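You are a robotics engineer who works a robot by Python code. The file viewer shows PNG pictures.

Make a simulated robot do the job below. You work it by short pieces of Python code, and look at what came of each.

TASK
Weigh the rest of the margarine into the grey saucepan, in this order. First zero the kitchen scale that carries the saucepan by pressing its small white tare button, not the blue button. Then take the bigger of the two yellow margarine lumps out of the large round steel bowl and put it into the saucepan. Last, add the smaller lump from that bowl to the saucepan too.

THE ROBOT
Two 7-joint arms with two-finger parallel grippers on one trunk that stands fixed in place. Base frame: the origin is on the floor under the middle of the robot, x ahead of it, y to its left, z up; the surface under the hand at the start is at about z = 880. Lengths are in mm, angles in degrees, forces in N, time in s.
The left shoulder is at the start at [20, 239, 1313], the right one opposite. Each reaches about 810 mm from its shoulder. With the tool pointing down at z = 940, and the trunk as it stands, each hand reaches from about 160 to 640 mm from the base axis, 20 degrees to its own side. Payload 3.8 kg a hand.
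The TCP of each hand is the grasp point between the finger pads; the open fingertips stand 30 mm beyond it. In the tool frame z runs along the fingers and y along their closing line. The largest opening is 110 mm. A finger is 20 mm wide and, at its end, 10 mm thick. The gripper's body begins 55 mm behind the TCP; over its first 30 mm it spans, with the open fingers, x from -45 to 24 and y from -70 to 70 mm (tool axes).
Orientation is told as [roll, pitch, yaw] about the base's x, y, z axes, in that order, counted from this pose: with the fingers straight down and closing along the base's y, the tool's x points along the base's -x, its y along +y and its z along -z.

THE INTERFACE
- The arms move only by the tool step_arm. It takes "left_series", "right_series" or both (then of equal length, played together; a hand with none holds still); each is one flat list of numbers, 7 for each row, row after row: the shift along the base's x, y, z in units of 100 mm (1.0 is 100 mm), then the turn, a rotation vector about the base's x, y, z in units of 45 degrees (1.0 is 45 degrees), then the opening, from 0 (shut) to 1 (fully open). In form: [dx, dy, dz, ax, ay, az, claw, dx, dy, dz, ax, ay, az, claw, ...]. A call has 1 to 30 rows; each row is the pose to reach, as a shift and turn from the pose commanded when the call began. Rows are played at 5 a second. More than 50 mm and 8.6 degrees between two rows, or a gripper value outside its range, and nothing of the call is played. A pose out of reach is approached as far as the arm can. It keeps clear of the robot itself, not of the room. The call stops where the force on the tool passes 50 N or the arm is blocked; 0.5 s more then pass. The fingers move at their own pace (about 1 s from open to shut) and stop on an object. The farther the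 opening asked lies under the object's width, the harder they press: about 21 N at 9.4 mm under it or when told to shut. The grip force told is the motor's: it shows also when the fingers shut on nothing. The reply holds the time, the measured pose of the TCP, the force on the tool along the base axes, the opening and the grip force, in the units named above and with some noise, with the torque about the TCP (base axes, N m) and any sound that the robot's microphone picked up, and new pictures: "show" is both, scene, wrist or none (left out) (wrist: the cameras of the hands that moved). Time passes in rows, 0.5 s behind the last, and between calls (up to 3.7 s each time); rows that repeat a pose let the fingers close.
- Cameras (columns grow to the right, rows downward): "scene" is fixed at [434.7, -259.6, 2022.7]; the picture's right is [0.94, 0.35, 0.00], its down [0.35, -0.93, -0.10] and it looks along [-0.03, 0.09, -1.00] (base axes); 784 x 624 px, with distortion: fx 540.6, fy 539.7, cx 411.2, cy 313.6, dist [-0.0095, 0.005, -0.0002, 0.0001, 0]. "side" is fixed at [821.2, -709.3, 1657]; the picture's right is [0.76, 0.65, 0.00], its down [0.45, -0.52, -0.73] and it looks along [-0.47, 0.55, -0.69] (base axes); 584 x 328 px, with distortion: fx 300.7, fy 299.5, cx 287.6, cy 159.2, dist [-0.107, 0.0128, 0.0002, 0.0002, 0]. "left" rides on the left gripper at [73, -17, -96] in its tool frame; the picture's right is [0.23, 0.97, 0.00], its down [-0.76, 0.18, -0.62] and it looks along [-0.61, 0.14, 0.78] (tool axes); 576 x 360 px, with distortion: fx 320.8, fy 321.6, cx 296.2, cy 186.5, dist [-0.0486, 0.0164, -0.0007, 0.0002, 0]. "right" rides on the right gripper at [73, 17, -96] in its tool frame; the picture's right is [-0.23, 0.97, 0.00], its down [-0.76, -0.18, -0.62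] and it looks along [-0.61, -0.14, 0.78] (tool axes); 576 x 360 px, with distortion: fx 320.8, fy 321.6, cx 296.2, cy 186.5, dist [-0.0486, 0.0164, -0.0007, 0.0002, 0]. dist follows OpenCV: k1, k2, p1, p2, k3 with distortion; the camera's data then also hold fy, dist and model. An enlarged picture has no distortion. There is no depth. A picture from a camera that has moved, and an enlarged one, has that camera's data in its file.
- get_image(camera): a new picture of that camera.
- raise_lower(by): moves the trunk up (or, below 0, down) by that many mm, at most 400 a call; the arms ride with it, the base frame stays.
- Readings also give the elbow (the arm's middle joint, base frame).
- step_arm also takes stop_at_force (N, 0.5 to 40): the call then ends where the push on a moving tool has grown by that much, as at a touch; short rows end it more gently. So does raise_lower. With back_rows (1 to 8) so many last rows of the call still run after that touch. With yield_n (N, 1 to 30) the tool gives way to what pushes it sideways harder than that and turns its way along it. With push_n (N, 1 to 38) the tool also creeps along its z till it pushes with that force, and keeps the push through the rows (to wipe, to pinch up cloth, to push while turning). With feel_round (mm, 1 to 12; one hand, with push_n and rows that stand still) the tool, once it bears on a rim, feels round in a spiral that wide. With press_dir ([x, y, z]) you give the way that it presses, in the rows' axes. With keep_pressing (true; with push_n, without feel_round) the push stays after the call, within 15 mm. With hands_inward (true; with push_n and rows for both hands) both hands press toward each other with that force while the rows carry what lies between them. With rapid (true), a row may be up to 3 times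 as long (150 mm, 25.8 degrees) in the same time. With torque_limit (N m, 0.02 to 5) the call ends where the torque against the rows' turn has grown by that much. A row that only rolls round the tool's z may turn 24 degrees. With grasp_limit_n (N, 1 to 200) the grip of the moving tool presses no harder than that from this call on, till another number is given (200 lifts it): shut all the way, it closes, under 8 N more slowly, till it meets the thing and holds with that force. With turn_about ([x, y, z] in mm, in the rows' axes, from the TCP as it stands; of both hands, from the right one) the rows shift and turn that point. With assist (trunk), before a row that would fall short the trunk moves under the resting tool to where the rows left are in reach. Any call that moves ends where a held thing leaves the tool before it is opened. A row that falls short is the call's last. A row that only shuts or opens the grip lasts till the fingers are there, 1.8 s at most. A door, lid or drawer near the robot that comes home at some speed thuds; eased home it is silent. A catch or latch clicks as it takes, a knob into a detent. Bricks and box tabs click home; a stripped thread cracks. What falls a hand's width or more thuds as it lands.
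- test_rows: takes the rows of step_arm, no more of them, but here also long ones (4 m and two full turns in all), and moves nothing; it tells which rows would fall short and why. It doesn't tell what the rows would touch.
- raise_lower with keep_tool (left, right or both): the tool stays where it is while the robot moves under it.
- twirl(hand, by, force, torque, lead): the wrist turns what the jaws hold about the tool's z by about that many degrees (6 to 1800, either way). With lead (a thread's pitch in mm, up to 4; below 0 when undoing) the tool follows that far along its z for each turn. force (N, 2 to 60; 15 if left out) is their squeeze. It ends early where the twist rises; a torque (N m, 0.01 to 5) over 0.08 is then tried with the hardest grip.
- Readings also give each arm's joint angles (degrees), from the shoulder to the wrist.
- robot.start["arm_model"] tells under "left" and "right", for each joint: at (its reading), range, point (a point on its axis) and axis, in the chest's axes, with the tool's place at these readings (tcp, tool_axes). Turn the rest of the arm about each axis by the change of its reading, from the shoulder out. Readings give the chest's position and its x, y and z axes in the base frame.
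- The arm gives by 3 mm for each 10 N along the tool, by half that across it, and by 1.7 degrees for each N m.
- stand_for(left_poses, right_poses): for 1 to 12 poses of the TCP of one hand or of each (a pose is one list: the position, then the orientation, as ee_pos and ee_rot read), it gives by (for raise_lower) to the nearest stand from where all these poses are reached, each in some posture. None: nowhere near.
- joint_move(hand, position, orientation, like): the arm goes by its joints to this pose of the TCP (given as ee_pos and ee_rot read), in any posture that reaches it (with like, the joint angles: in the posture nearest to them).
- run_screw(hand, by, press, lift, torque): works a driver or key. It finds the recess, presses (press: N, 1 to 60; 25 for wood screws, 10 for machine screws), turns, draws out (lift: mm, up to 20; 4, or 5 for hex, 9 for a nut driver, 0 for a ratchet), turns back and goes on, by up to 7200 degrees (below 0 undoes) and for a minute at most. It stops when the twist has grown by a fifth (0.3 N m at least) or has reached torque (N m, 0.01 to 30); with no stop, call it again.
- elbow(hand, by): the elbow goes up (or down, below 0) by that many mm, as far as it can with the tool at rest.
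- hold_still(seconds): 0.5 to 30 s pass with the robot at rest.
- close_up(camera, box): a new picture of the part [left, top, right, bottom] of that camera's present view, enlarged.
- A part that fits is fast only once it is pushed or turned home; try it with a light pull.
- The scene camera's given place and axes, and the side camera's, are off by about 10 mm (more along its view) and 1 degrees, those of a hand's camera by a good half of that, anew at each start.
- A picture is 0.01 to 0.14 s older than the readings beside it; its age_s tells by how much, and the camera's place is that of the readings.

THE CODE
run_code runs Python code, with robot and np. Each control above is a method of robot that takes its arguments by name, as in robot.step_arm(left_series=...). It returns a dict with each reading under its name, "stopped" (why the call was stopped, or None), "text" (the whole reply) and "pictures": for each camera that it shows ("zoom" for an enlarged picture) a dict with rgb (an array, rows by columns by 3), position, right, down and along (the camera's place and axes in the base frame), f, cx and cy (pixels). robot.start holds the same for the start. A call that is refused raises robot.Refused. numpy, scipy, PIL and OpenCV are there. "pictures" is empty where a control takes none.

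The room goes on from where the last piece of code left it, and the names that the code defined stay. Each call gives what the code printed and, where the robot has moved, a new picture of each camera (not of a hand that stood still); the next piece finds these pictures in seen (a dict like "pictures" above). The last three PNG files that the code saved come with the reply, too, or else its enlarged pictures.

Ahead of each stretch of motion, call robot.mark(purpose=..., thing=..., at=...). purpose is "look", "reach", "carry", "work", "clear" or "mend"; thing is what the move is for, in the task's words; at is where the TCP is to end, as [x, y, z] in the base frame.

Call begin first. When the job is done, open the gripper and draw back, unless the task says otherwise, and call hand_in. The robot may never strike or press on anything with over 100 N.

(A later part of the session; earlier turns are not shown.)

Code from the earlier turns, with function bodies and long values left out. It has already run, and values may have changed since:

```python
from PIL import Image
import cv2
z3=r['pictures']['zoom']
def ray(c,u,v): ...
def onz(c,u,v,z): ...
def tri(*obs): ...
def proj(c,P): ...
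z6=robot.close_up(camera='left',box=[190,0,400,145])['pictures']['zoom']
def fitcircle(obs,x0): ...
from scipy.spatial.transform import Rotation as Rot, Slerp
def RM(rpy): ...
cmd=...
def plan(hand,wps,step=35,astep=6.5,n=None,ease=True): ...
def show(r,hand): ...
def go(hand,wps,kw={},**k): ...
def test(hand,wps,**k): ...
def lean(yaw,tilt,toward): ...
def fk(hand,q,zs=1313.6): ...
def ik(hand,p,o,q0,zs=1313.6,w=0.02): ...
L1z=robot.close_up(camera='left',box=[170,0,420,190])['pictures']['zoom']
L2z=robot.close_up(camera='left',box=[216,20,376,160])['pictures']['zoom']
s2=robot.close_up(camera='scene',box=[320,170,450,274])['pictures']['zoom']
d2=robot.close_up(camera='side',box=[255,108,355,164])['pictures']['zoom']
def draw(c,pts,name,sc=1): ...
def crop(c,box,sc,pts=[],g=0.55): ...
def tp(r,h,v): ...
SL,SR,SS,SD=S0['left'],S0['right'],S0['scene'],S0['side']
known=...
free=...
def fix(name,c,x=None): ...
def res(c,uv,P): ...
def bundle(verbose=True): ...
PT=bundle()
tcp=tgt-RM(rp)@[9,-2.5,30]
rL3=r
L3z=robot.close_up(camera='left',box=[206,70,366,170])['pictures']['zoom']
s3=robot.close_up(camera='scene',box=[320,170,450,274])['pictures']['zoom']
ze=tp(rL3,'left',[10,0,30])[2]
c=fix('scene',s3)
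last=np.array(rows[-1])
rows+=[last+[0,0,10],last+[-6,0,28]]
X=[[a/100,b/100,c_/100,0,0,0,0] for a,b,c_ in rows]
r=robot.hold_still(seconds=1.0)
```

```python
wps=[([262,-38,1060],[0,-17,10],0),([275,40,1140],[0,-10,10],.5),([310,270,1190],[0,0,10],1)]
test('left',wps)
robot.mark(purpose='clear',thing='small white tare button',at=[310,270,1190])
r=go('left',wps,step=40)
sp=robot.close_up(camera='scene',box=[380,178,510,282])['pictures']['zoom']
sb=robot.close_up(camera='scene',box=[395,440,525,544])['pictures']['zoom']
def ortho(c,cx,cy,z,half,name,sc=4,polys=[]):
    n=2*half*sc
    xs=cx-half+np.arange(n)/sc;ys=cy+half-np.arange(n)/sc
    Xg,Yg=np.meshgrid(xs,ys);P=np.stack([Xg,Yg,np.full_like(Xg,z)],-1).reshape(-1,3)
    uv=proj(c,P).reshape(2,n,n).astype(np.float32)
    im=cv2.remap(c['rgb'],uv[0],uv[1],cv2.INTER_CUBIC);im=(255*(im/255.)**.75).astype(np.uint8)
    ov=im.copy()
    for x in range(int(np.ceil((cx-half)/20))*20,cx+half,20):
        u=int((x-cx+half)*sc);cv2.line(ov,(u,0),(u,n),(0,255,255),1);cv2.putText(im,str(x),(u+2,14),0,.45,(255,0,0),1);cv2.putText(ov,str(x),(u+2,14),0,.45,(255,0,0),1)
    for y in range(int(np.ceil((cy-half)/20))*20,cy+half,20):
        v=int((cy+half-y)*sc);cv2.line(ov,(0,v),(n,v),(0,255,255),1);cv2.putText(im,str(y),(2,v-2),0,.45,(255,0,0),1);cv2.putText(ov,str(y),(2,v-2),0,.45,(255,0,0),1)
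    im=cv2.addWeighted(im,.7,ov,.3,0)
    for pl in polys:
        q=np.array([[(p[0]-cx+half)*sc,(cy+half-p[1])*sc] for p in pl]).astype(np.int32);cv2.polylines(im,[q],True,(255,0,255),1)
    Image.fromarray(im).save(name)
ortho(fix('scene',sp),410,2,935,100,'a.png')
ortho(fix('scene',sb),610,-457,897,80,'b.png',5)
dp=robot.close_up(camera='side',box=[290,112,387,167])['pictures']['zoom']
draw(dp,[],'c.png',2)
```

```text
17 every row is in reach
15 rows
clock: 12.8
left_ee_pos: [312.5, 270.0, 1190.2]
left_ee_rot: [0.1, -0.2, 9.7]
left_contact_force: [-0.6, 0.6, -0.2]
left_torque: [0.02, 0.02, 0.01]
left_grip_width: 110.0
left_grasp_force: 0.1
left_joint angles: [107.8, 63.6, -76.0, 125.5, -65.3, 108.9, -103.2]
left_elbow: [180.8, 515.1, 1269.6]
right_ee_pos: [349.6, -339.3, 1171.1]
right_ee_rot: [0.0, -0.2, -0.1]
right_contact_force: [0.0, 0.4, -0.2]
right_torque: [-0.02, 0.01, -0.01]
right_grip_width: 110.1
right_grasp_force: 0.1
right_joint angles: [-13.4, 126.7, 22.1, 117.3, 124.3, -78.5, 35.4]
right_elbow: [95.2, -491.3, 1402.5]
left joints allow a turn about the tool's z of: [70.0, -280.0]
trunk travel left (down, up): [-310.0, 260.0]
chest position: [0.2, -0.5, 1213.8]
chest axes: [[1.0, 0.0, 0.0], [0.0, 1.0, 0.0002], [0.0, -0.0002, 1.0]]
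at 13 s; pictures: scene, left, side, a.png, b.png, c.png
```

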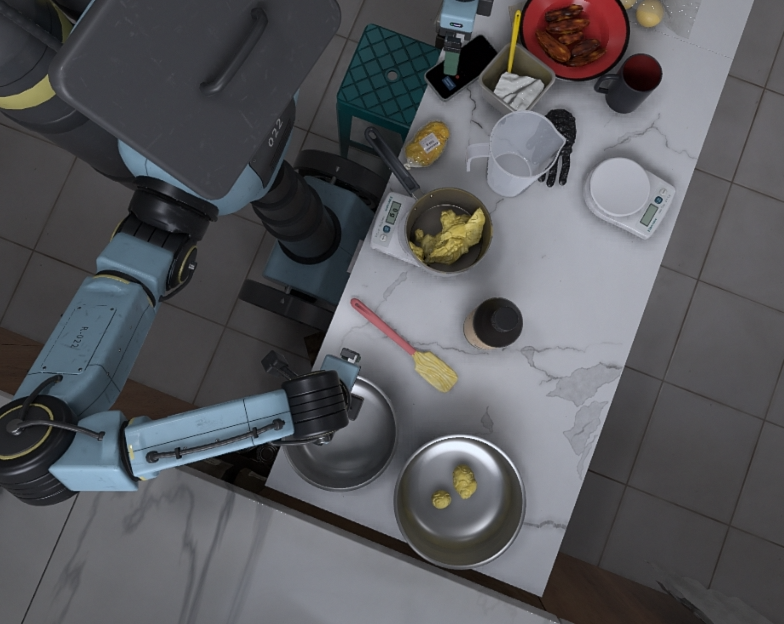

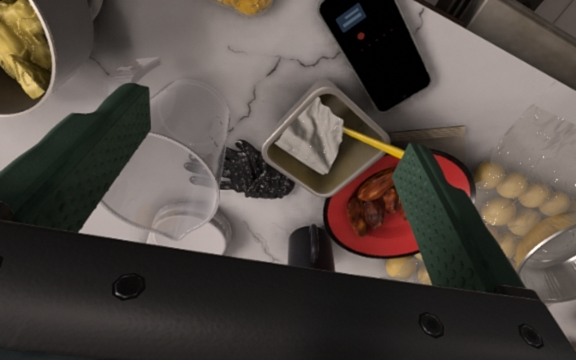

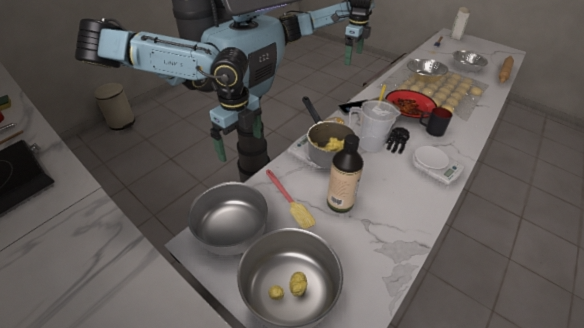

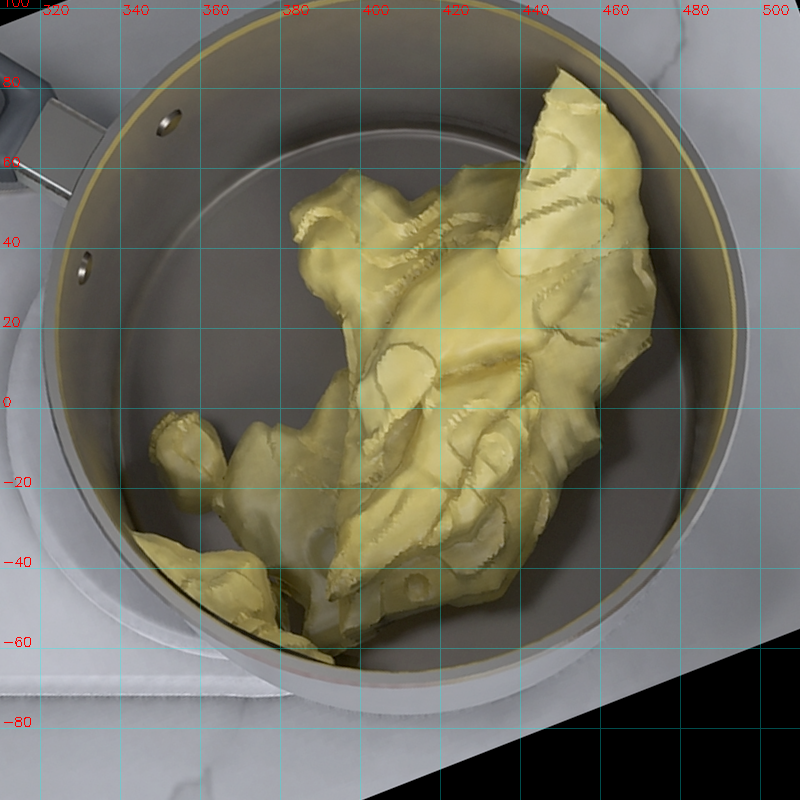

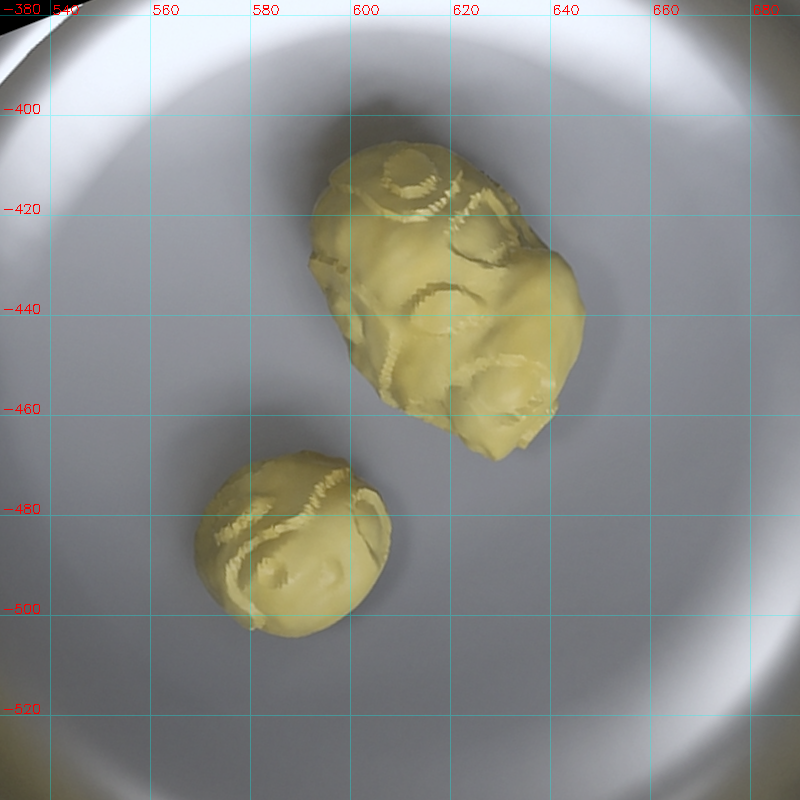

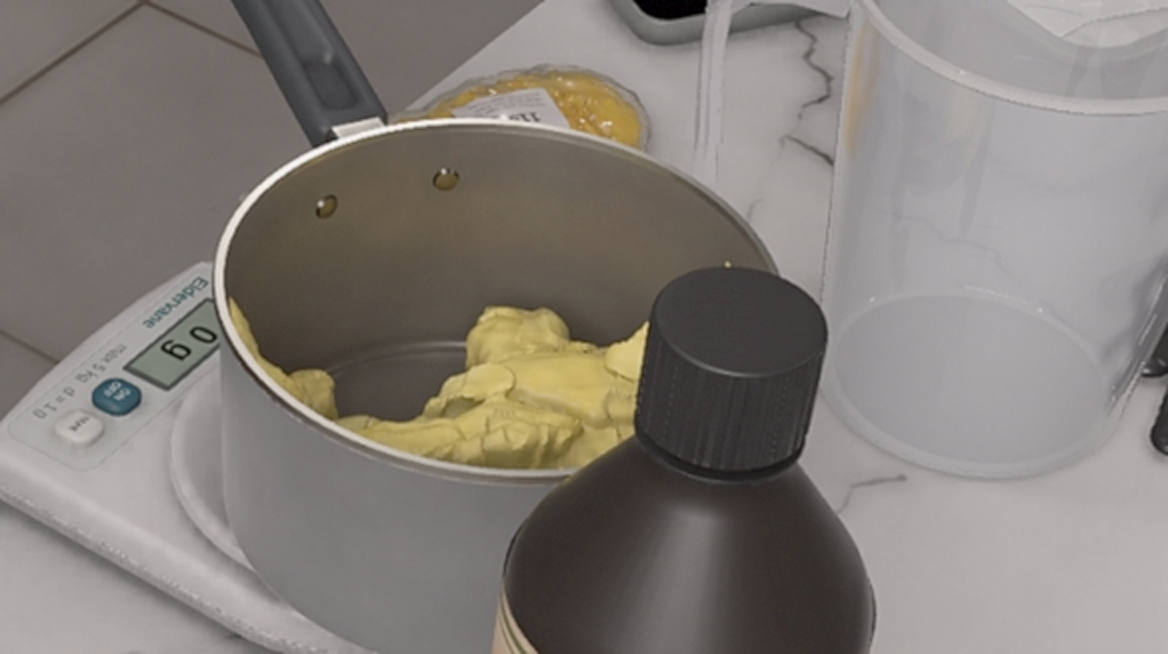

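```python
og=lean(118,12,125);Rg=RM(og)
pg=np.array([618.5,-435,897.])-Rg[:,2]*16
pre=pg-Rg[:,2]*150
print(og,pg,pre)
q1,e,el=ik('right',pre,og,np.array([90,40,-80,50,80,-80,-110.]),1213.8);print(q1,e,el)
print(ik('right',pg,og,q1,1213.8))
q0=np.array(r['right_joint angles'])
for t in np.linspace(0,1,11):
    p,R,pts=fk('right',q0+(q1-q0)*t,1213.8);print(round(t,1),p.round(),R[:,2].round(2),'elb',pts[3].round(),'wr',pts[5].round())
test('right',[(pre,og,.65)])
# height map of the pan by plane sweep
def sweep(cs,cx,cy,half,zs,sc=2,sig=5):
    n=2*half*sc
    Xg,Yg=np.meshgrid(cx-half+np.arange(n)/sc,cy+half-np.arange(n)/sc);out=[]
    for z in zs:
        P=np.stack([Xg,Yg,np.full_like(Xg,z)],-1).reshape(-1,3);ims=[];ms=[]
        for c in cs:
            uv=proj(c,P).reshape(2,n,n).astype(np.float32)
            im=cv2.remap(c['rgb'],uv[0],uv[1],cv2.INTER_LINEAR).astype(np.float32)
            g=np.log(im[...,:2].mean(-1)+10);ims.append(cv2.GaussianBlur(g,(0,0),1)-cv2.GaussianBlur(g,(0,0),4))
        B=lambda a:cv2.GaussianBlur(a,(0,0),sig)
        out.append(sum(B(ims[0]*b)/np.sqrt(B(ims[0]**2)*B(b*b)+1e-8) for b in ims[1:])/(len(ims)-1))
    out=np.array(out);return Xg,Yg,np.array(zs)[out.argmax(0)],out.max(0)
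Xg,Yg,H,Q=sweep([fix('scene',sp),fix('left',L1z),fix('left',z6)],410,0,80,np.arange(910,1002,2.),sig=7)
print('   ',' '.join('%4d'%x for x in Xg[0,::20]))
for i in range(0,320,20): print('%3d'%Yg[i,0],' '.join(('%4d'%H[i,j] if Q[i,j]>.5 else '   .') for j in range(0,320,20)))
```

```text
[ -1.4838654   11.90923785 117.84521908] [ 616.59194805 -432.27501941  912.65036161] [ 598.70396105 -406.72832643 1059.37250172]
[  91.   41.  -85.   57.   76.  -91. -103.] 0.0 [ 283. -428. 1221.]
(array([  77.,   33.,  -86.,   37.,   75.,  -74., -112.]), np.float64(0.0), array([ 300., -390., 1153.]))
0.0 [ 349. -340. 1171.] [ 0.  0. -1.] elb [  93. -491. 1404.] wr [ 348. -340. 1361.]
0.1 [ 360. -412. 1178.] [ 0.11  0.06 -0.99] elb [  57. -520. 1369.] wr [ 340. -423. 1367.]
0.2 [ 364. -473. 1165.] [ 0.18  0.11 -0.98] elb [  35. -542. 1325.] wr [ 329. -494. 1350.]
0.3 [ 369. -516. 1133.] [ 0.22  0.17 -0.96] elb [  30. -556. 1276.] wr [ 327. -548. 1315.]
0.4 [ 382. -536. 1090.] [ 0.23  0.22 -0.95] elb [  43. -561. 1230.] wr [ 339. -579. 1270.]
0.5 [ 407. -535. 1047.] [ 0.21  0.27 -0.94] elb [  71. -558. 1191.] wr [ 367. -585. 1226.]
0.6 [ 440. -516. 1012.] [ 0.17  0.28 -0.95] elb [ 111. -546. 1164.] wr [ 408. -569. 1192.]
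0.7 [ 479. -486.  993.] [ 0.12  0.25 -0.96] elb [ 158. -526. 1154.] wr [ 456. -534. 1175.]
0.8 [ 521. -455.  993.] [ 0.09  0.17 -0.98] elb [ 206. -499. 1161.] wr [ 504. -486. 1179.]
0.9 [ 561. -427. 1014.] [ 0.08  0.02 -1.  ] elb [ 249. -466. 1184.] wr [ 545. -431. 1204.]
1.0 [ 599. -408. 1061.] [ 0.12 -0.17 -0.98] elb [ 283. -428. 1221.] wr [ 576. -375. 1246.]
24 every row is in reach
     330  340  350  360  370  380  390  400  410  420  430  440  450  460  470  480
 80    .    .    .    . 1000  948 1000  924  924  922  952  970 1000 1000    .    .
 70    .    .    .    .    .  924  924  924  922  918  918  990  990 1000 1000    .
 60    .    .  988  986  924  924    .    .    .    .    .  972  990  990 1000    .
 50    .    .    .    .    .    .  954  958  958    .  956    .  986  986  984 1000
 40    . 1000    .    . 1000  956  958  960  960  960  962  980  982    .    . 1000
 30    .    .    .    .    .  942  958  962  962  962    .  978    .    .  956 1000
 20    .    .    .    .    .    .    .  956  964  970  972  972    .    .  954  954
 10    .    .    .    .    .    .  930  956  968  970  968  966  964    .  954    .
  0    .    .    .  944  936  934  940    .  970  970  968  970    .  954  954    .
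-10    .    .  944  944  940  940  942    .  968  970  972  972    .  954    .    .
-20    .    .    .  942  942  942    .    .  968  972  972    .  952    .    .  922
-30    .    .    .    .    .  942  942  968  970  972  972    .  954    .    .    .
-40    .    .    .    .  964    .    .  970  968  972    .    .    .    .    .    .
-50    .    .    .    .    .    .    .  968    .  954  950    .    . 1000 1000    .
-60    .    .    .    .  988    .    .    .    .  950  948  942    . 1000 1000    .
-70    .    .    .    .  990  992    .  998    .  912  912    .    .    .    .    .
at 13 s; pictures: scene, side
```

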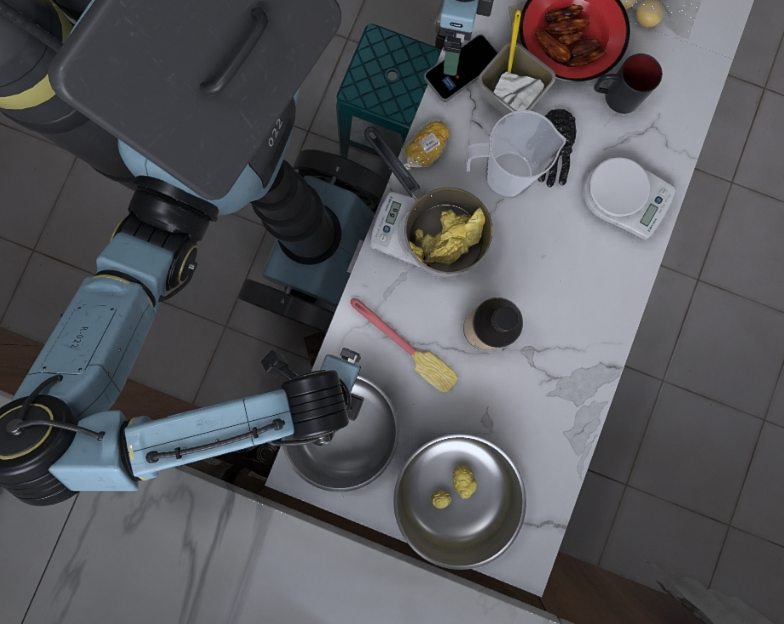

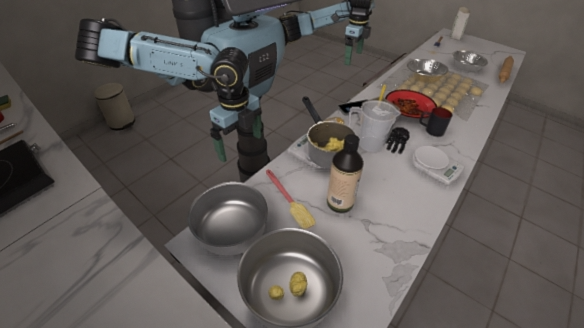

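```python
def testw(hand,wps):
    c=cmd[hand];Rc=Rot.from_euler('xyz',c['r'],degrees=True);X=[]
    for p,o,g in wps:
        X+=list((np.array(p)-c['p'])/100)+list((Rot.from_euler('xyz',o,degrees=True)*Rc.inv()).as_rotvec(degrees=True)/45)+[g]
    rr=robot.test_rows(**{hand+'_series':[float(x) for x in X]});print(rr['text']);return rr
cmd['right']['p']=np.array(r['right_ee_pos'])
rr=testw('right',[(pre,og,.6),(pg,og,.6)]);print(rr.keys())
testw('right',[(pre,og,.6),(pg,og,.6),(pre,og,.6),([420,-280,1070],[0,0,130],.6),([370,0,1060],[0,0,170],.6),([368,10,965],[0,0,170],.6)])
print(ik('right',pre,og,np.array([-60,140,22,40,124,-78,-120.]),1213.8))
```

```text
right hand would fall short: row 2 (row 2: joint 1, 2 at its end (1 is at the shoulder); short by 135.0 mm and 0.0 degrees; another posture of the arm reaches the last pose; with assist the robot looks for a place from which the rows are in reach)
dict_keys(['stopped', 'text', 'right hand would fall short', 'pictures'])
right hand would fall short: row 2, 3, 5, 6 (row 2: joint 1, 2 at its end (1 is at the shoulder); short by 135.0 mm and 0.0 degrees; another posture of the arm reaches the last pose; with assist the robot looks for a place from which the rows are in reach)
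(array([ -63.,  144.,   40.,   63.,  114.,  -66., -102.]), np.float64(10.5), array([ 273., -413., 1317.]))
at 13 s; pictures: scene, side
```

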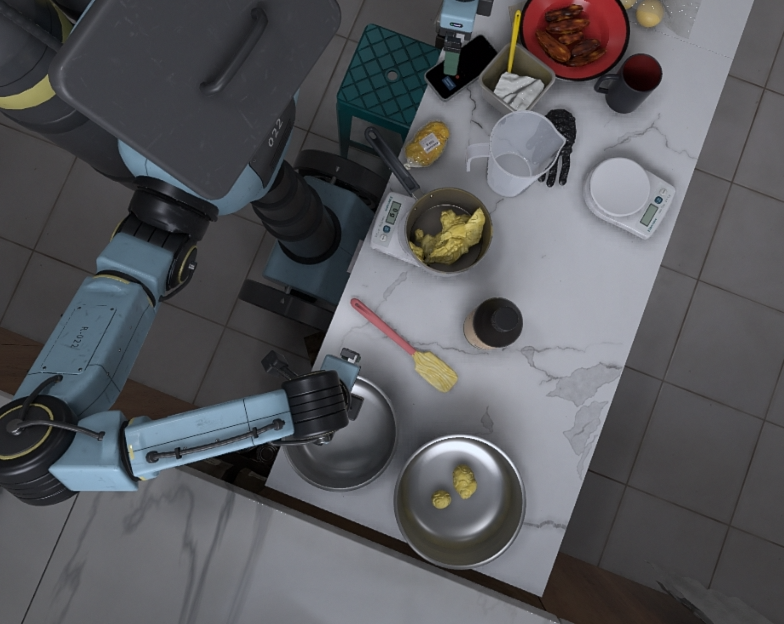

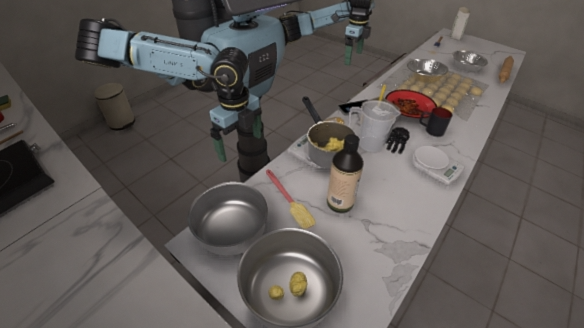

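```python
pre=pg-Rg[:,2]*210
q1,e,el=ik('right',pre,og,np.array([100,40,-80,50,80,-80,-110.]),1213.8);print(pre,q1,e,el)
for t in np.linspace(0,1,11):
    p,R,pts=fk('right',q0+(q1-q0)*t,1213.8);print(round(t,1),p.round(),R[:,2].round(2))
robot.mark(purpose='reach',thing='bigger margarine lump',at=pre.round().tolist())
try:
    r=robot.joint_move(hand='right',position=pre.tolist(),orientation=og.tolist(),like=q1.tolist());print(r['text'])
    cmd['right']=dict(p=pre.copy(),r=og.copy(),g=1.)
except robot.Refused as e: print('refused',e)
```

```text
[ 591.54876625 -396.50964924 1118.06135777] [  98.   41.  -87.   58.   79.  -96. -102.] 0.0 [ 281. -426. 1252.]
0.0 [ 349. -340. 1171.] [ 0.  0. -1.]
0.1 [ 358. -412. 1181.] [ 0.11  0.06 -0.99]
0.2 [ 360. -472. 1170.] [ 0.18  0.12 -0.98]
0.3 [ 365. -513. 1140.] [ 0.22  0.18 -0.96]
0.4 [ 379. -531. 1102.] [ 0.23  0.24 -0.94]
0.5 [ 405. -527. 1064.] [ 0.21  0.29 -0.93]
0.6 [ 441. -506. 1036.] [ 0.16  0.31 -0.94]
0.7 [ 481. -477. 1025.] [ 0.12  0.27 -0.95]
0.8 [ 522. -445. 1034.] [ 0.09  0.18 -0.98]
0.9 [ 560. -420. 1064.] [ 0.09  0.03 -1.  ]
1.0 [ 592. -402. 1119.] [ 0.13 -0.17 -0.98]
clock: 16.9
left_ee_pos: [312.7, 270.1, 1189.9]
left_ee_rot: [0.0, -0.2, 9.8]
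left_contact_force: [-0.2, 0.6, -0.2]
left_torque: [-0.03, -0.02, 0.01]
left_grip_width: 110.0
left_grasp_force: 0.0
left_joint angles: [107.5, 63.5, -75.8, 125.6, -65.4, 109.0, -103.1]
left_elbow: [179.0, 516.5, 1271.5]
right_ee_pos: [591.5, -396.8, 1119.8]
right_ee_rot: [-1.4, 11.6, 118.1]
right_contact_force: [0.2, 0.6, 0.1]
right_torque: [0.0, 0.01, 0.0]
right_grip_width: 110.1
right_grasp_force: 0.1
right_joint angles: [95.9, 40.5, -82.7, 58.2, 76.6, -98.1, -102.4]
right_elbow: [283.1, -426.7, 1241.9]
trunk travel left (down, up): [-310.0, 260.0]
chest position: [0.4, -0.1, 1213.9]
chest axes: [[1.0, 0.0, -0.0002], [0.0, 1.0, -0.0001], [0.0002, 0.0001, 1.0]]
at 17 s; pictures: scene, right, side
```

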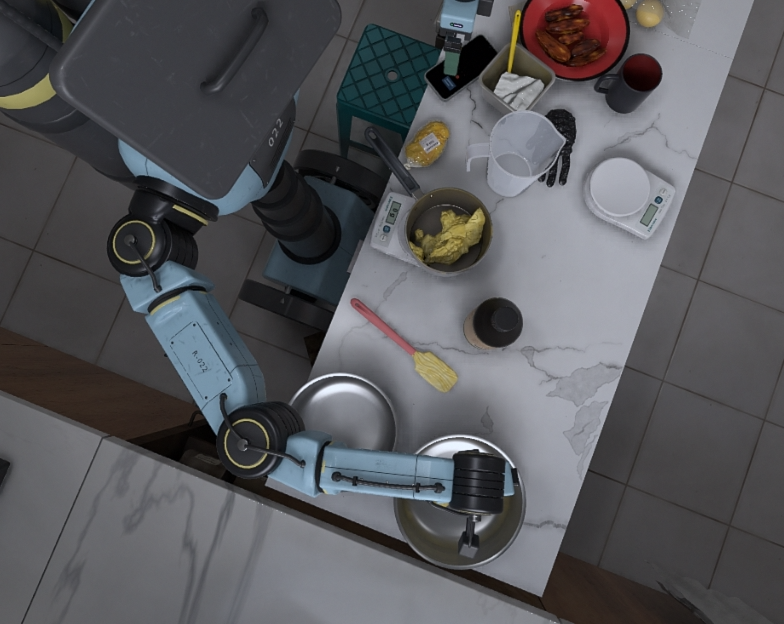

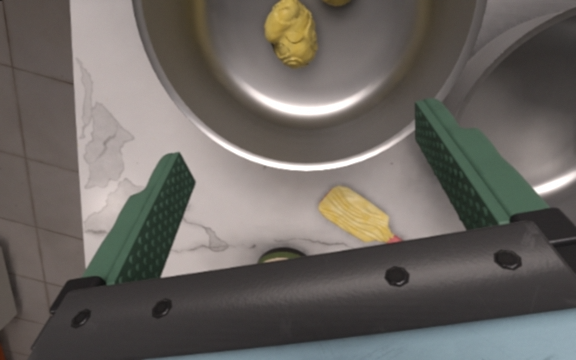

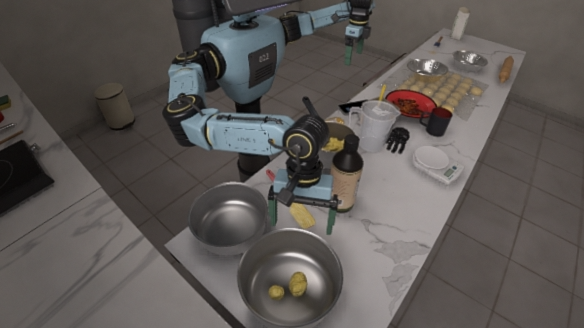

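```python
rR2=r
R2=seen['right']
R2z=robot.close_up(camera='right',box=[225,0,369,90])['pictures']['zoom']
D2=robot.close_up(camera='side',box=[240,170,365,240])['pictures']['zoom']
print(proj(fix('right',R2),PT['big']))
testw('right',[(pg,og,.6),(pre,og,.6),([420,-280,1070],[0,0,130],.6),([370,0,1060],[0,0,170],.6),([368,10,965],[0,0,170],.6)])
p2=pg-Rg[:,2]*60
robot.mark(purpose='reach',thing='bigger margarine lump',at=p2.round().tolist())
r=go('right',[(p2,og,.6)],step=30)
rR3=r
R3z=robot.close_up(camera='right',box=[190,20,414,160])['pictures']['zoom']
D3=robot.close_up(camera='side',box=[230,240,355,310])['pictures']['zoom']
draw(fix('right',R2z),[PT['big'],PT['small']],'a.png',2)
draw(fix('right',R3z),[PT['big'],PT['small']]+[pg+Rg@[x,y,z] for x in(-10,10) for y in (-33,33) for z in (30,16)],'b.png',2)
draw(fix('side',D3),[PT['big'],PT['small']]+[tp(r,'right',[x,y,30]) for x in(-10,10) for y in (-33,33)],'c.png',2)
```

```text
[293.03492883  36.24027515]
every row is in reach
7 rows
clock: 18.8
left_ee_pos: [312.4, 269.9, 1189.8]
left_ee_rot: [0.0, -0.3, 9.8]
left_contact_force: [0.0, -0.3, 0.2]
left_torque: [0.03, -0.05, -0.02]
left_grip_width: 110.0
left_grasp_force: 0.1
left_joint angles: [107.5, 63.5, -75.8, 125.6, -65.5, 108.9, -103.1]
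left_elbow: [179.0, 516.5, 1271.5]
right_ee_pos: [608.8, -421.6, 970.4]
right_ee_rot: [-1.4, 11.9, 117.7]
right_contact_force: [0.6, -0.4, 0.2]
right_torque: [0.0, -0.02, 0.01]
right_grip_width: 66.4
right_grasp_force: 0.1
right_joint angles: [82.6, 38.0, -85.7, 48.7, 74.7, -81.2, -106.0]
right_elbow: [288.9, -414.7, 1179.1]
right joints allow a turn about the tool's z of: [280.0, -60.0]
trunk travel left (down, up): [-310.0, 260.0]
chest position: [0.1, -0.3, 1213.7]
chest axes: [[1.0, 0.0, 0.0001], [0.0, 1.0, 0.0], [-0.0001, 0.0, 1.0]]
at 19 s; pictures: scene, right, side, a.png, b.png, c.png
```

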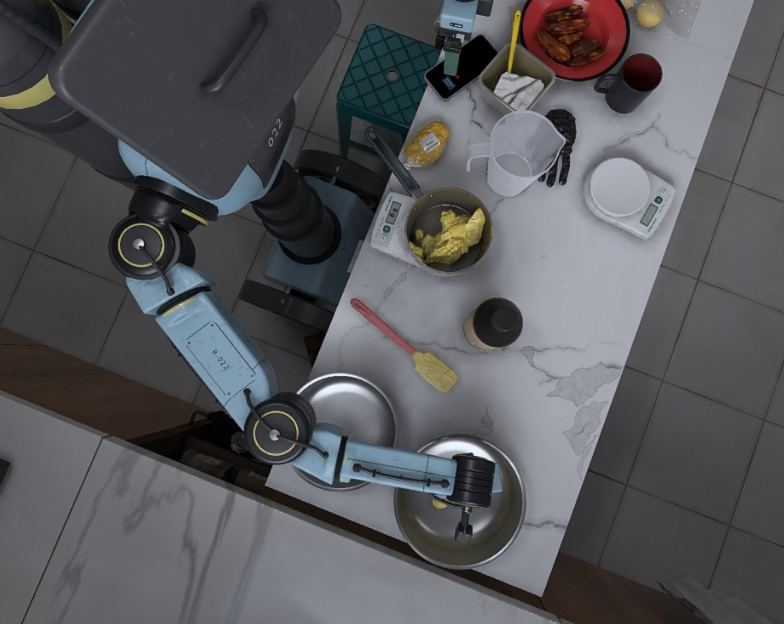

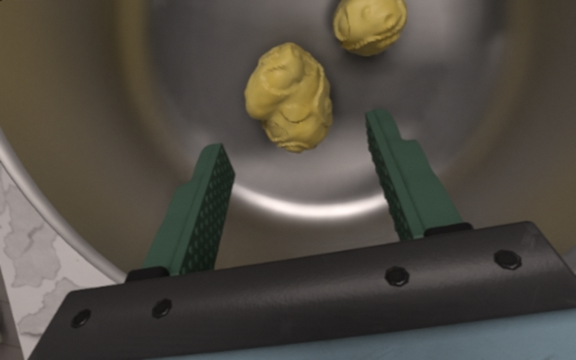

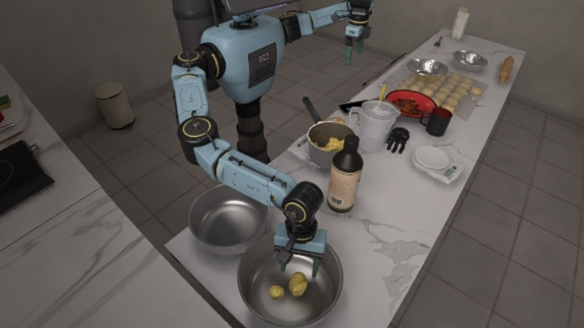

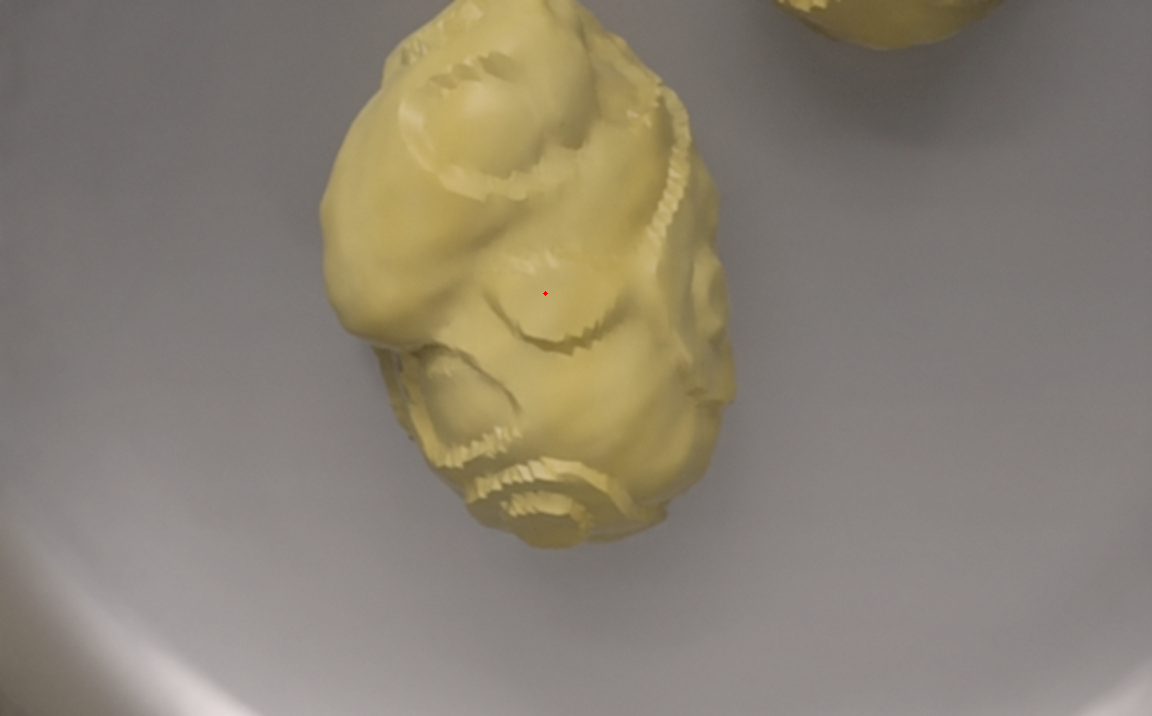

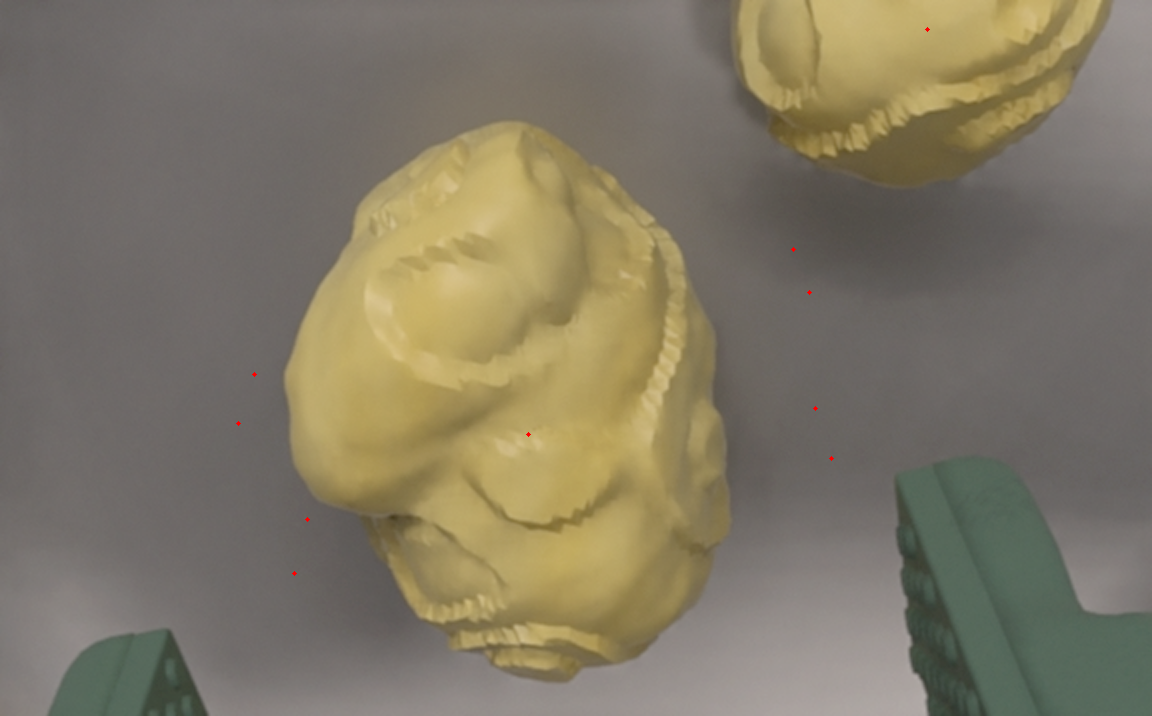

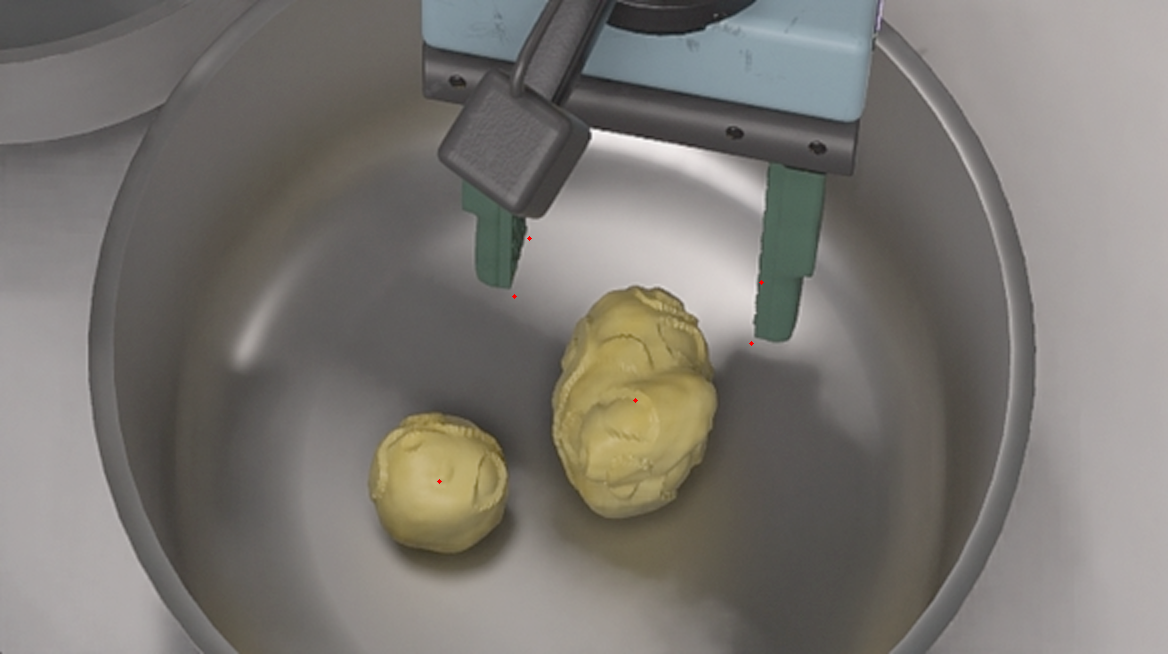

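```python
R3=seen['right']
known+= [('side',D3,(377.3,168.8),tp(rR3,'right',[10,-33.2,30]),1.2),('side',D3,(255.3,143.8),tp(rR3,'right',[10,33.2,30]),1.2),
 ('right',R3z,(447.8,236.8),tp(rR3,'right',[10,33.2,30]),.7),('right',R3z,(83.8,314.8),tp(rR3,'right',[10,-33.2,30]),.7)]
free['arc']=[('scene',z3,(404,229),1),('right',R2z,(285,172.5),.7),('right',R3z,(277.5,261.5),.7),('side',D3,(310,168),1)]
free['small']=free['small']+[('right',R3,(370,21),1),('side',D3,(220,241.5),1)]
PT=bundle()
stab=robot.close_up(camera='scene',box=[480,330,640,470])['pictures']['zoom']
dtab=robot.close_up(camera='side',box=[330,200,470,290])['pictures']['zoom']
rtab=robot.close_up(camera='right',box=[290,0,450,100])['pictures']['zoom']
print(onz(fix('scene',SS),570,390,878))
Xg,Yg,H,Q=sweep([fix('scene',stab),fix('side',dtab)],760,-200,70,np.arange(850,900,1.),sig=12)
print('table',np.percentile(H[Q>.7],[10,50,90]))
Xg,Yg,H,Q=sweep([fix('scene',sb),fix('side',D3),fix('right',R3)],610,-455,55,np.arange(870,940,1.),sig=7)
print('    ',' '.join('%4d'%x for x in Xg[0,::10]))
for i in range(0,220,10): print('%4d'%Yg[i,0],' '.join(('%4d'%H[i,j] if Q[i,j]>.5 else '   .') for j in range(0,220,10)))
```

```text
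scene [ 0.41 -2.62 23.4  -0.46  0.03 -0.87]
side [-1.04  6.18 15.06  0.22  0.    0.3 ]
left [ 6.65  0.42  7.61 -0.38 -0.36 -0.1 ]
right [ 0.42 -2.34 -7.12 -0.3   0.09  0.09]
tare [289.3 -38.4 908. ] [np.float64(0.2), np.float64(0.7), np.float64(0.4)]
onoff [288.7 -18.6 908. ] [np.float64(0.1), np.float64(0.4), np.float64(0.1)]
disp1 [280.5  -5.9 905.7] [np.float64(0.1), np.float64(0.7), np.float64(0.4)]
disp2 [299.   -5.1 905.3] [np.float64(0.7), np.float64(1.5), np.float64(0.1)]
rivet [356.5  56.9 983.5] [np.float64(0.3), np.float64(0.2), np.float64(0.5), np.float64(0.8)]
rivet2 [336.   22.2 983.1] [np.float64(0.3), np.float64(0.3)]
mtip [450.4  67.5 987.8] [np.float64(0.2), np.float64(1.0), np.float64(0.8)]
moval [410.2  -1.3 968.3] [np.float64(0.1), np.float64(0.7), np.float64(0.6)]
mball [357.  -12.2 939.4] [np.float64(0.9), np.float64(0.8), np.float64(1.6)]
hole [ 287.5 -183.5  885. ] [np.float64(0.4), np.float64(0.4)]
small [ 591.4 -487.8  889.9] [np.float64(0.2), np.float64(0.3), np.float64(0.3), np.float64(0.5), np.float64(0.5), np.float64(0.6)]
big [ 620.9 -436.4  896.5] [np.float64(0.8), np.float64(0.4), np.float64(0.7), np.float64(0.4)]
arc [ 613.7 -431.9  918.5] [np.float64(0.4), np.float64(0.3), np.float64(0.4), np.float64(1.9)]
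[np.float64(0.6), np.float64(0.3), np.float64(1.0), np.float64(2.4), np.float64(0.8), np.float64(0.6), np.float64(0.9), np.float64(0.7), np.float64(0.2), np.float64(0.7), np.float64(0.6), np.float64(1.9), np.float64(0.8), np.float64(1.5), np.float64(0.6), np.float64(0.9), np.float64(0.3)]
[ 761.22356854 -189.00878538  878.        ]
table [878. 879. 880.]
      555  560  565  570  575  580  585  590  595  600  605  610  615  620  625  630  635  640  645  650  655  660
-400  912    .    .    .  935  939    .  878  886  936  930  932    .    .    .  898  897  897    .    .    .  890
-405    .    .    .    .    .    .    .    .    .    .    .    .    .    .    .    .    .    .    .    .    .  890
-410    .    .    .    .    .    .    .    .    .    .    .    .    .    .    .    .    .    .    .    .    .    .
-415    .    .    .    .    .    .    .    .    .    .    .    .    .    .    .    .    .    .    .    .    .    .
-420    .    .    .    .    .    .    .  890  890    .    .    .    .    .    .    .    .    .    .    .    .    .
-425    .    .    .    .    .    .    .    .    .    .    .    .    .    .    .    .    .    .    .    .    .    .
-430    .    .    .    .    .    .    .    .    .    .    .  918  919  920  919    .  918    .    .    .    .    .
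-435    .    .    .    .    .    .    .    .    .    .    .  918  919  920  920  920  920    .    .  905    .    .
-440    .    .    .    .    .    .    .  903  903  905    .  917  919  921  921  921  922  911  903  903  904    .
-445    .    .    .    .    .    .    .    .  904  904    .  910    .  921  921  923    .  904  903  903  904    .
-450    .    .    .    .    .    .    .    .  905    .    .    .    .    .  920  922    .  902  902  903  903    .
-455    .    .    .    .    .    .    .    .    .    .    .    .    .  916    .    .    .  899  897  896    .    .
-460    .    .    .    .    .    .    .    .    .    .    .    .    .    .    .    .    .    .    .  898    .    .
-465    .    .    .    .    .  892  893  894  897  898    .    .  893  893    .    .    .    .    .    .    .    .
-470    .    .    .    .  892  891  892  894  898  899  900  900  892  893    .    .    .    .    .    .    .    .
-475    .    .    .    .    .    .    .    .    .  900  900  899  894  893  901    .    .    .    .    .    .    .
-480    .    .    .    .  901  901    .  907    .  901  899  896  888  887    .    .    .    .    .    .    .    .
-485    .    .    .    .  901    .    .  907  907    .    .  889  888    .    .    .    .    .    .    .    .    .
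-490    .    .    .    .  901    .    .    .    .    .    .    .    .    .    .    .    .    .    .    .    .    .
-495    .    .    .    .    .    .    .    .    .    .    .    .    .    .    .    .    .    .    .    .    .    .
-500    .    .    .    .    .    .    .  929    .    .    .    .    .    .    .    .    .    .    .    .    .    .
-505    .    .    .    .    .    .    .    .    .    .    .    .    .    .    .    .    .    .    .    .    .    .
at 19 s; pictures: 080_zoom.png, 081_zoom.png, 082_zoom.png
```

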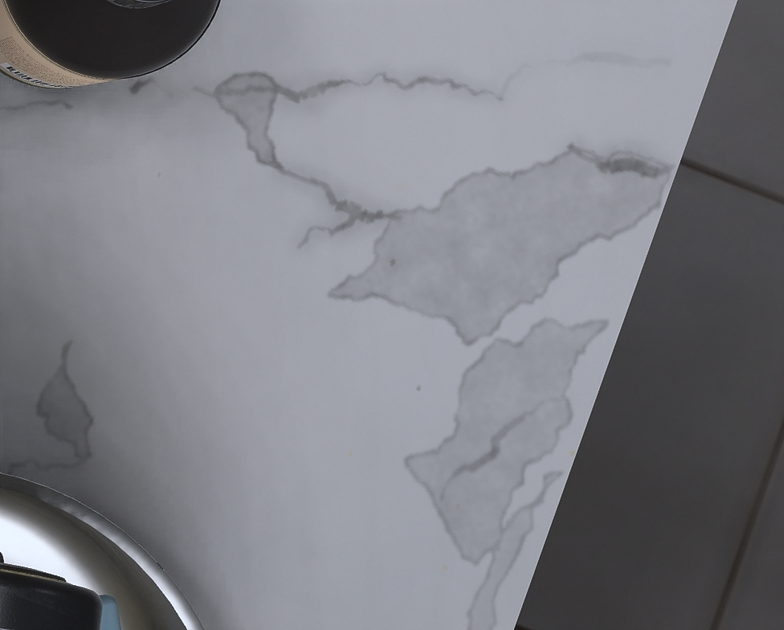

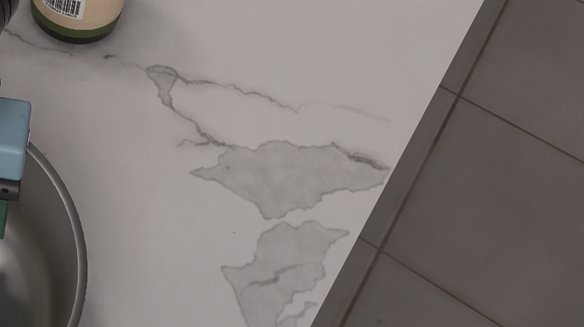

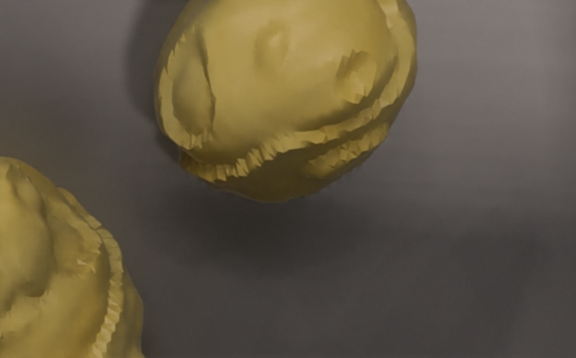

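```python
c=fix('right',R3z)
ctr=np.array([620.3,-434.5,901])
for uv in [(143,188),(150,240),(184,260),(357,175),(365,255),(257,61),(283,340)]:
    print(uv,(Rg.T@(onz(c,*uv,903)-ctr)).round(1))
pg=ctr-Rg[:,2]*16
robot.mark(purpose='reach',thing='bigger margarine lump',at=pg.round().tolist())
X=plan('right',[(pg-Rg[:,2]*30,og,.57),(pg,og,.57)],step=20)
X=np.vstack([X,X[-1]]);X[-1,6]=0
r=robot.step_arm(right_series=X.ravel().tolist(),grasp_limit_n=7);print(r['text'])
cmd['right']=dict(p=pg.copy(),r=og.copy(),g=0.)
_=robot.close_up(camera='side',box=[230,240,355,310])
```

```text
(143, 188) [ 13.2 -23.2   1.3]
(150, 240) [  1.9 -25.1  -1. ]
(184, 260) [ -4.  -18.7  -2.4]
(357, 175) [ 6.2 23.5 -1.3]
(365, 255) [-11.1  22.1  -5. ]
(257, 61) [32.3  7.6  4.6]
(283, 340) [-27.2  -0.6  -7.8]
clock: 22.3
left_ee_pos: [312.6, 269.9, 1190.2]
left_ee_rot: [0.0, -0.3, 9.8]
left_contact_force: [0.1, 0.4, 0.1]
left_torque: [-0.04, 0.0, 0.01]
left_grip_width: 110.0
left_grasp_force: 0.1
left_joint angles: [107.6, 63.5, -75.8, 125.5, -65.4, 109.0, -103.1]
left_elbow: [179.0, 516.5, 1271.5]
right_ee_pos: [618.1, -431.4, 916.7]
right_ee_rot: [-1.3, 11.9, 117.8]
right_contact_force: [-0.5, -0.1, 0.1]
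right_torque: [0.01, 0.01, 0.0]
right_grip_width: 40.7
right_grasp_force: 6.3
right_joint angles: [77.4, 32.3, -84.6, 35.6, 74.3, -74.6, -112.4]
right_elbow: [302.6, -386.1, 1154.9]
right joints allow a turn about the tool's z of: [290.0, -60.0]
trunk travel left (down, up): [-310.0, 260.0]
chest position: [0.2, -0.3, 1213.6]
chest axes: [[1.0, 0.0, 0.0], [0.0, 1.0, 0.0], [0.0, 0.0, 1.0]]
at 22 s; pictures: scene, right, side, 084_zoom.png
```

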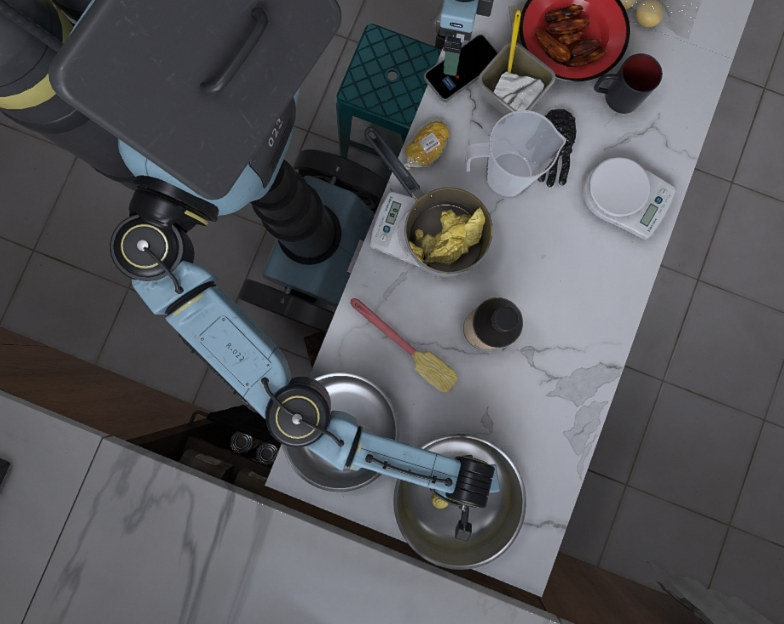

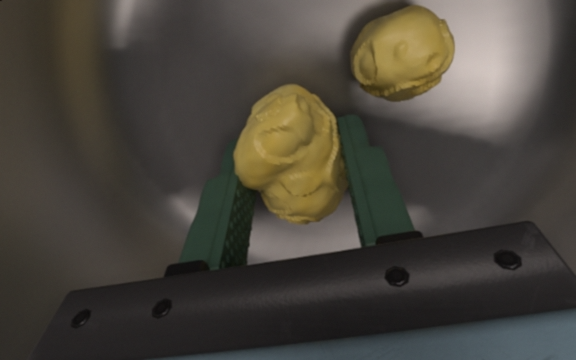

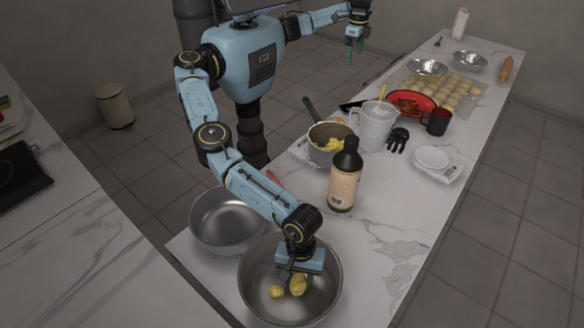

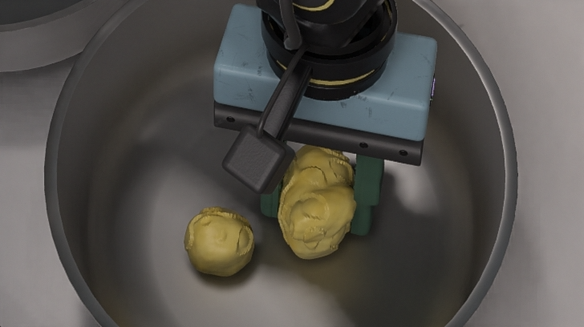

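```python
wps=[([606,-418,1030],lean(120,11,128),0),([510,-345,1075],lean(135,6,135),0),([395,-160,1075],[0,0,158],0),([368,10,1050],[0,0,175],0)]
X=plan('right',wps,step=40)
t=robot.test_rows(right_series=X.ravel().tolist())['text'];print(len(X),t)
if 'every row' in t:
    robot.mark(purpose='carry',thing='bigger margarine lump',at=[368,10,1050])
    r=go('right',wps,step=40)
    rR5=r
    R5z=robot.close_up(camera='right',box=[130,0,470,230])['pictures']['zoom']
    D5=robot.close_up(camera='side',box=[270,90,400,170])['pictures']['zoom']
```

```text
21 every row is in reach
21 rows
clock: 27.0
left_ee_pos: [312.6, 269.9, 1190.2]
left_ee_rot: [0.0, -0.3, 9.8]
left_contact_force: [0.6, 0.3, -0.2]
left_torque: [0.01, -0.01, 0.0]
left_grip_width: 110.0
left_grasp_force: 0.1
left_joint angles: [107.6, 63.5, -75.7, 125.5, -65.4, 109.0, -103.1]
left_elbow: [180.0, 513.9, 1269.0]
right_ee_pos: [367.7, 10.1, 1048.4]
right_ee_rot: [0.3, -0.1, 174.9]
right_contact_force: [-0.4, -0.2, -0.5]
right_torque: [0.01, 0.01, 0.03]
right_grip_width: 39.9
right_grasp_force: 5.8
right_joint angles: [88.5, 13.5, -83.8, 104.0, 90.1, -96.3, -84.4]
right_elbow: [339.5, -284.5, 1207.8]
right joints allow a turn about the tool's z of: [250.0, -80.0]
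trunk travel left (down, up): [-310.0, 260.0]
chest position: [0.2, -0.3, 1213.5]
chest axes: [[1.0, 0.0, 0.0], [0.0, 1.0, 0.0], [0.0, 0.0, 1.0]]
at 27 s; pictures: scene, right, side, 088_zoom.png, 089_zoom.png
```

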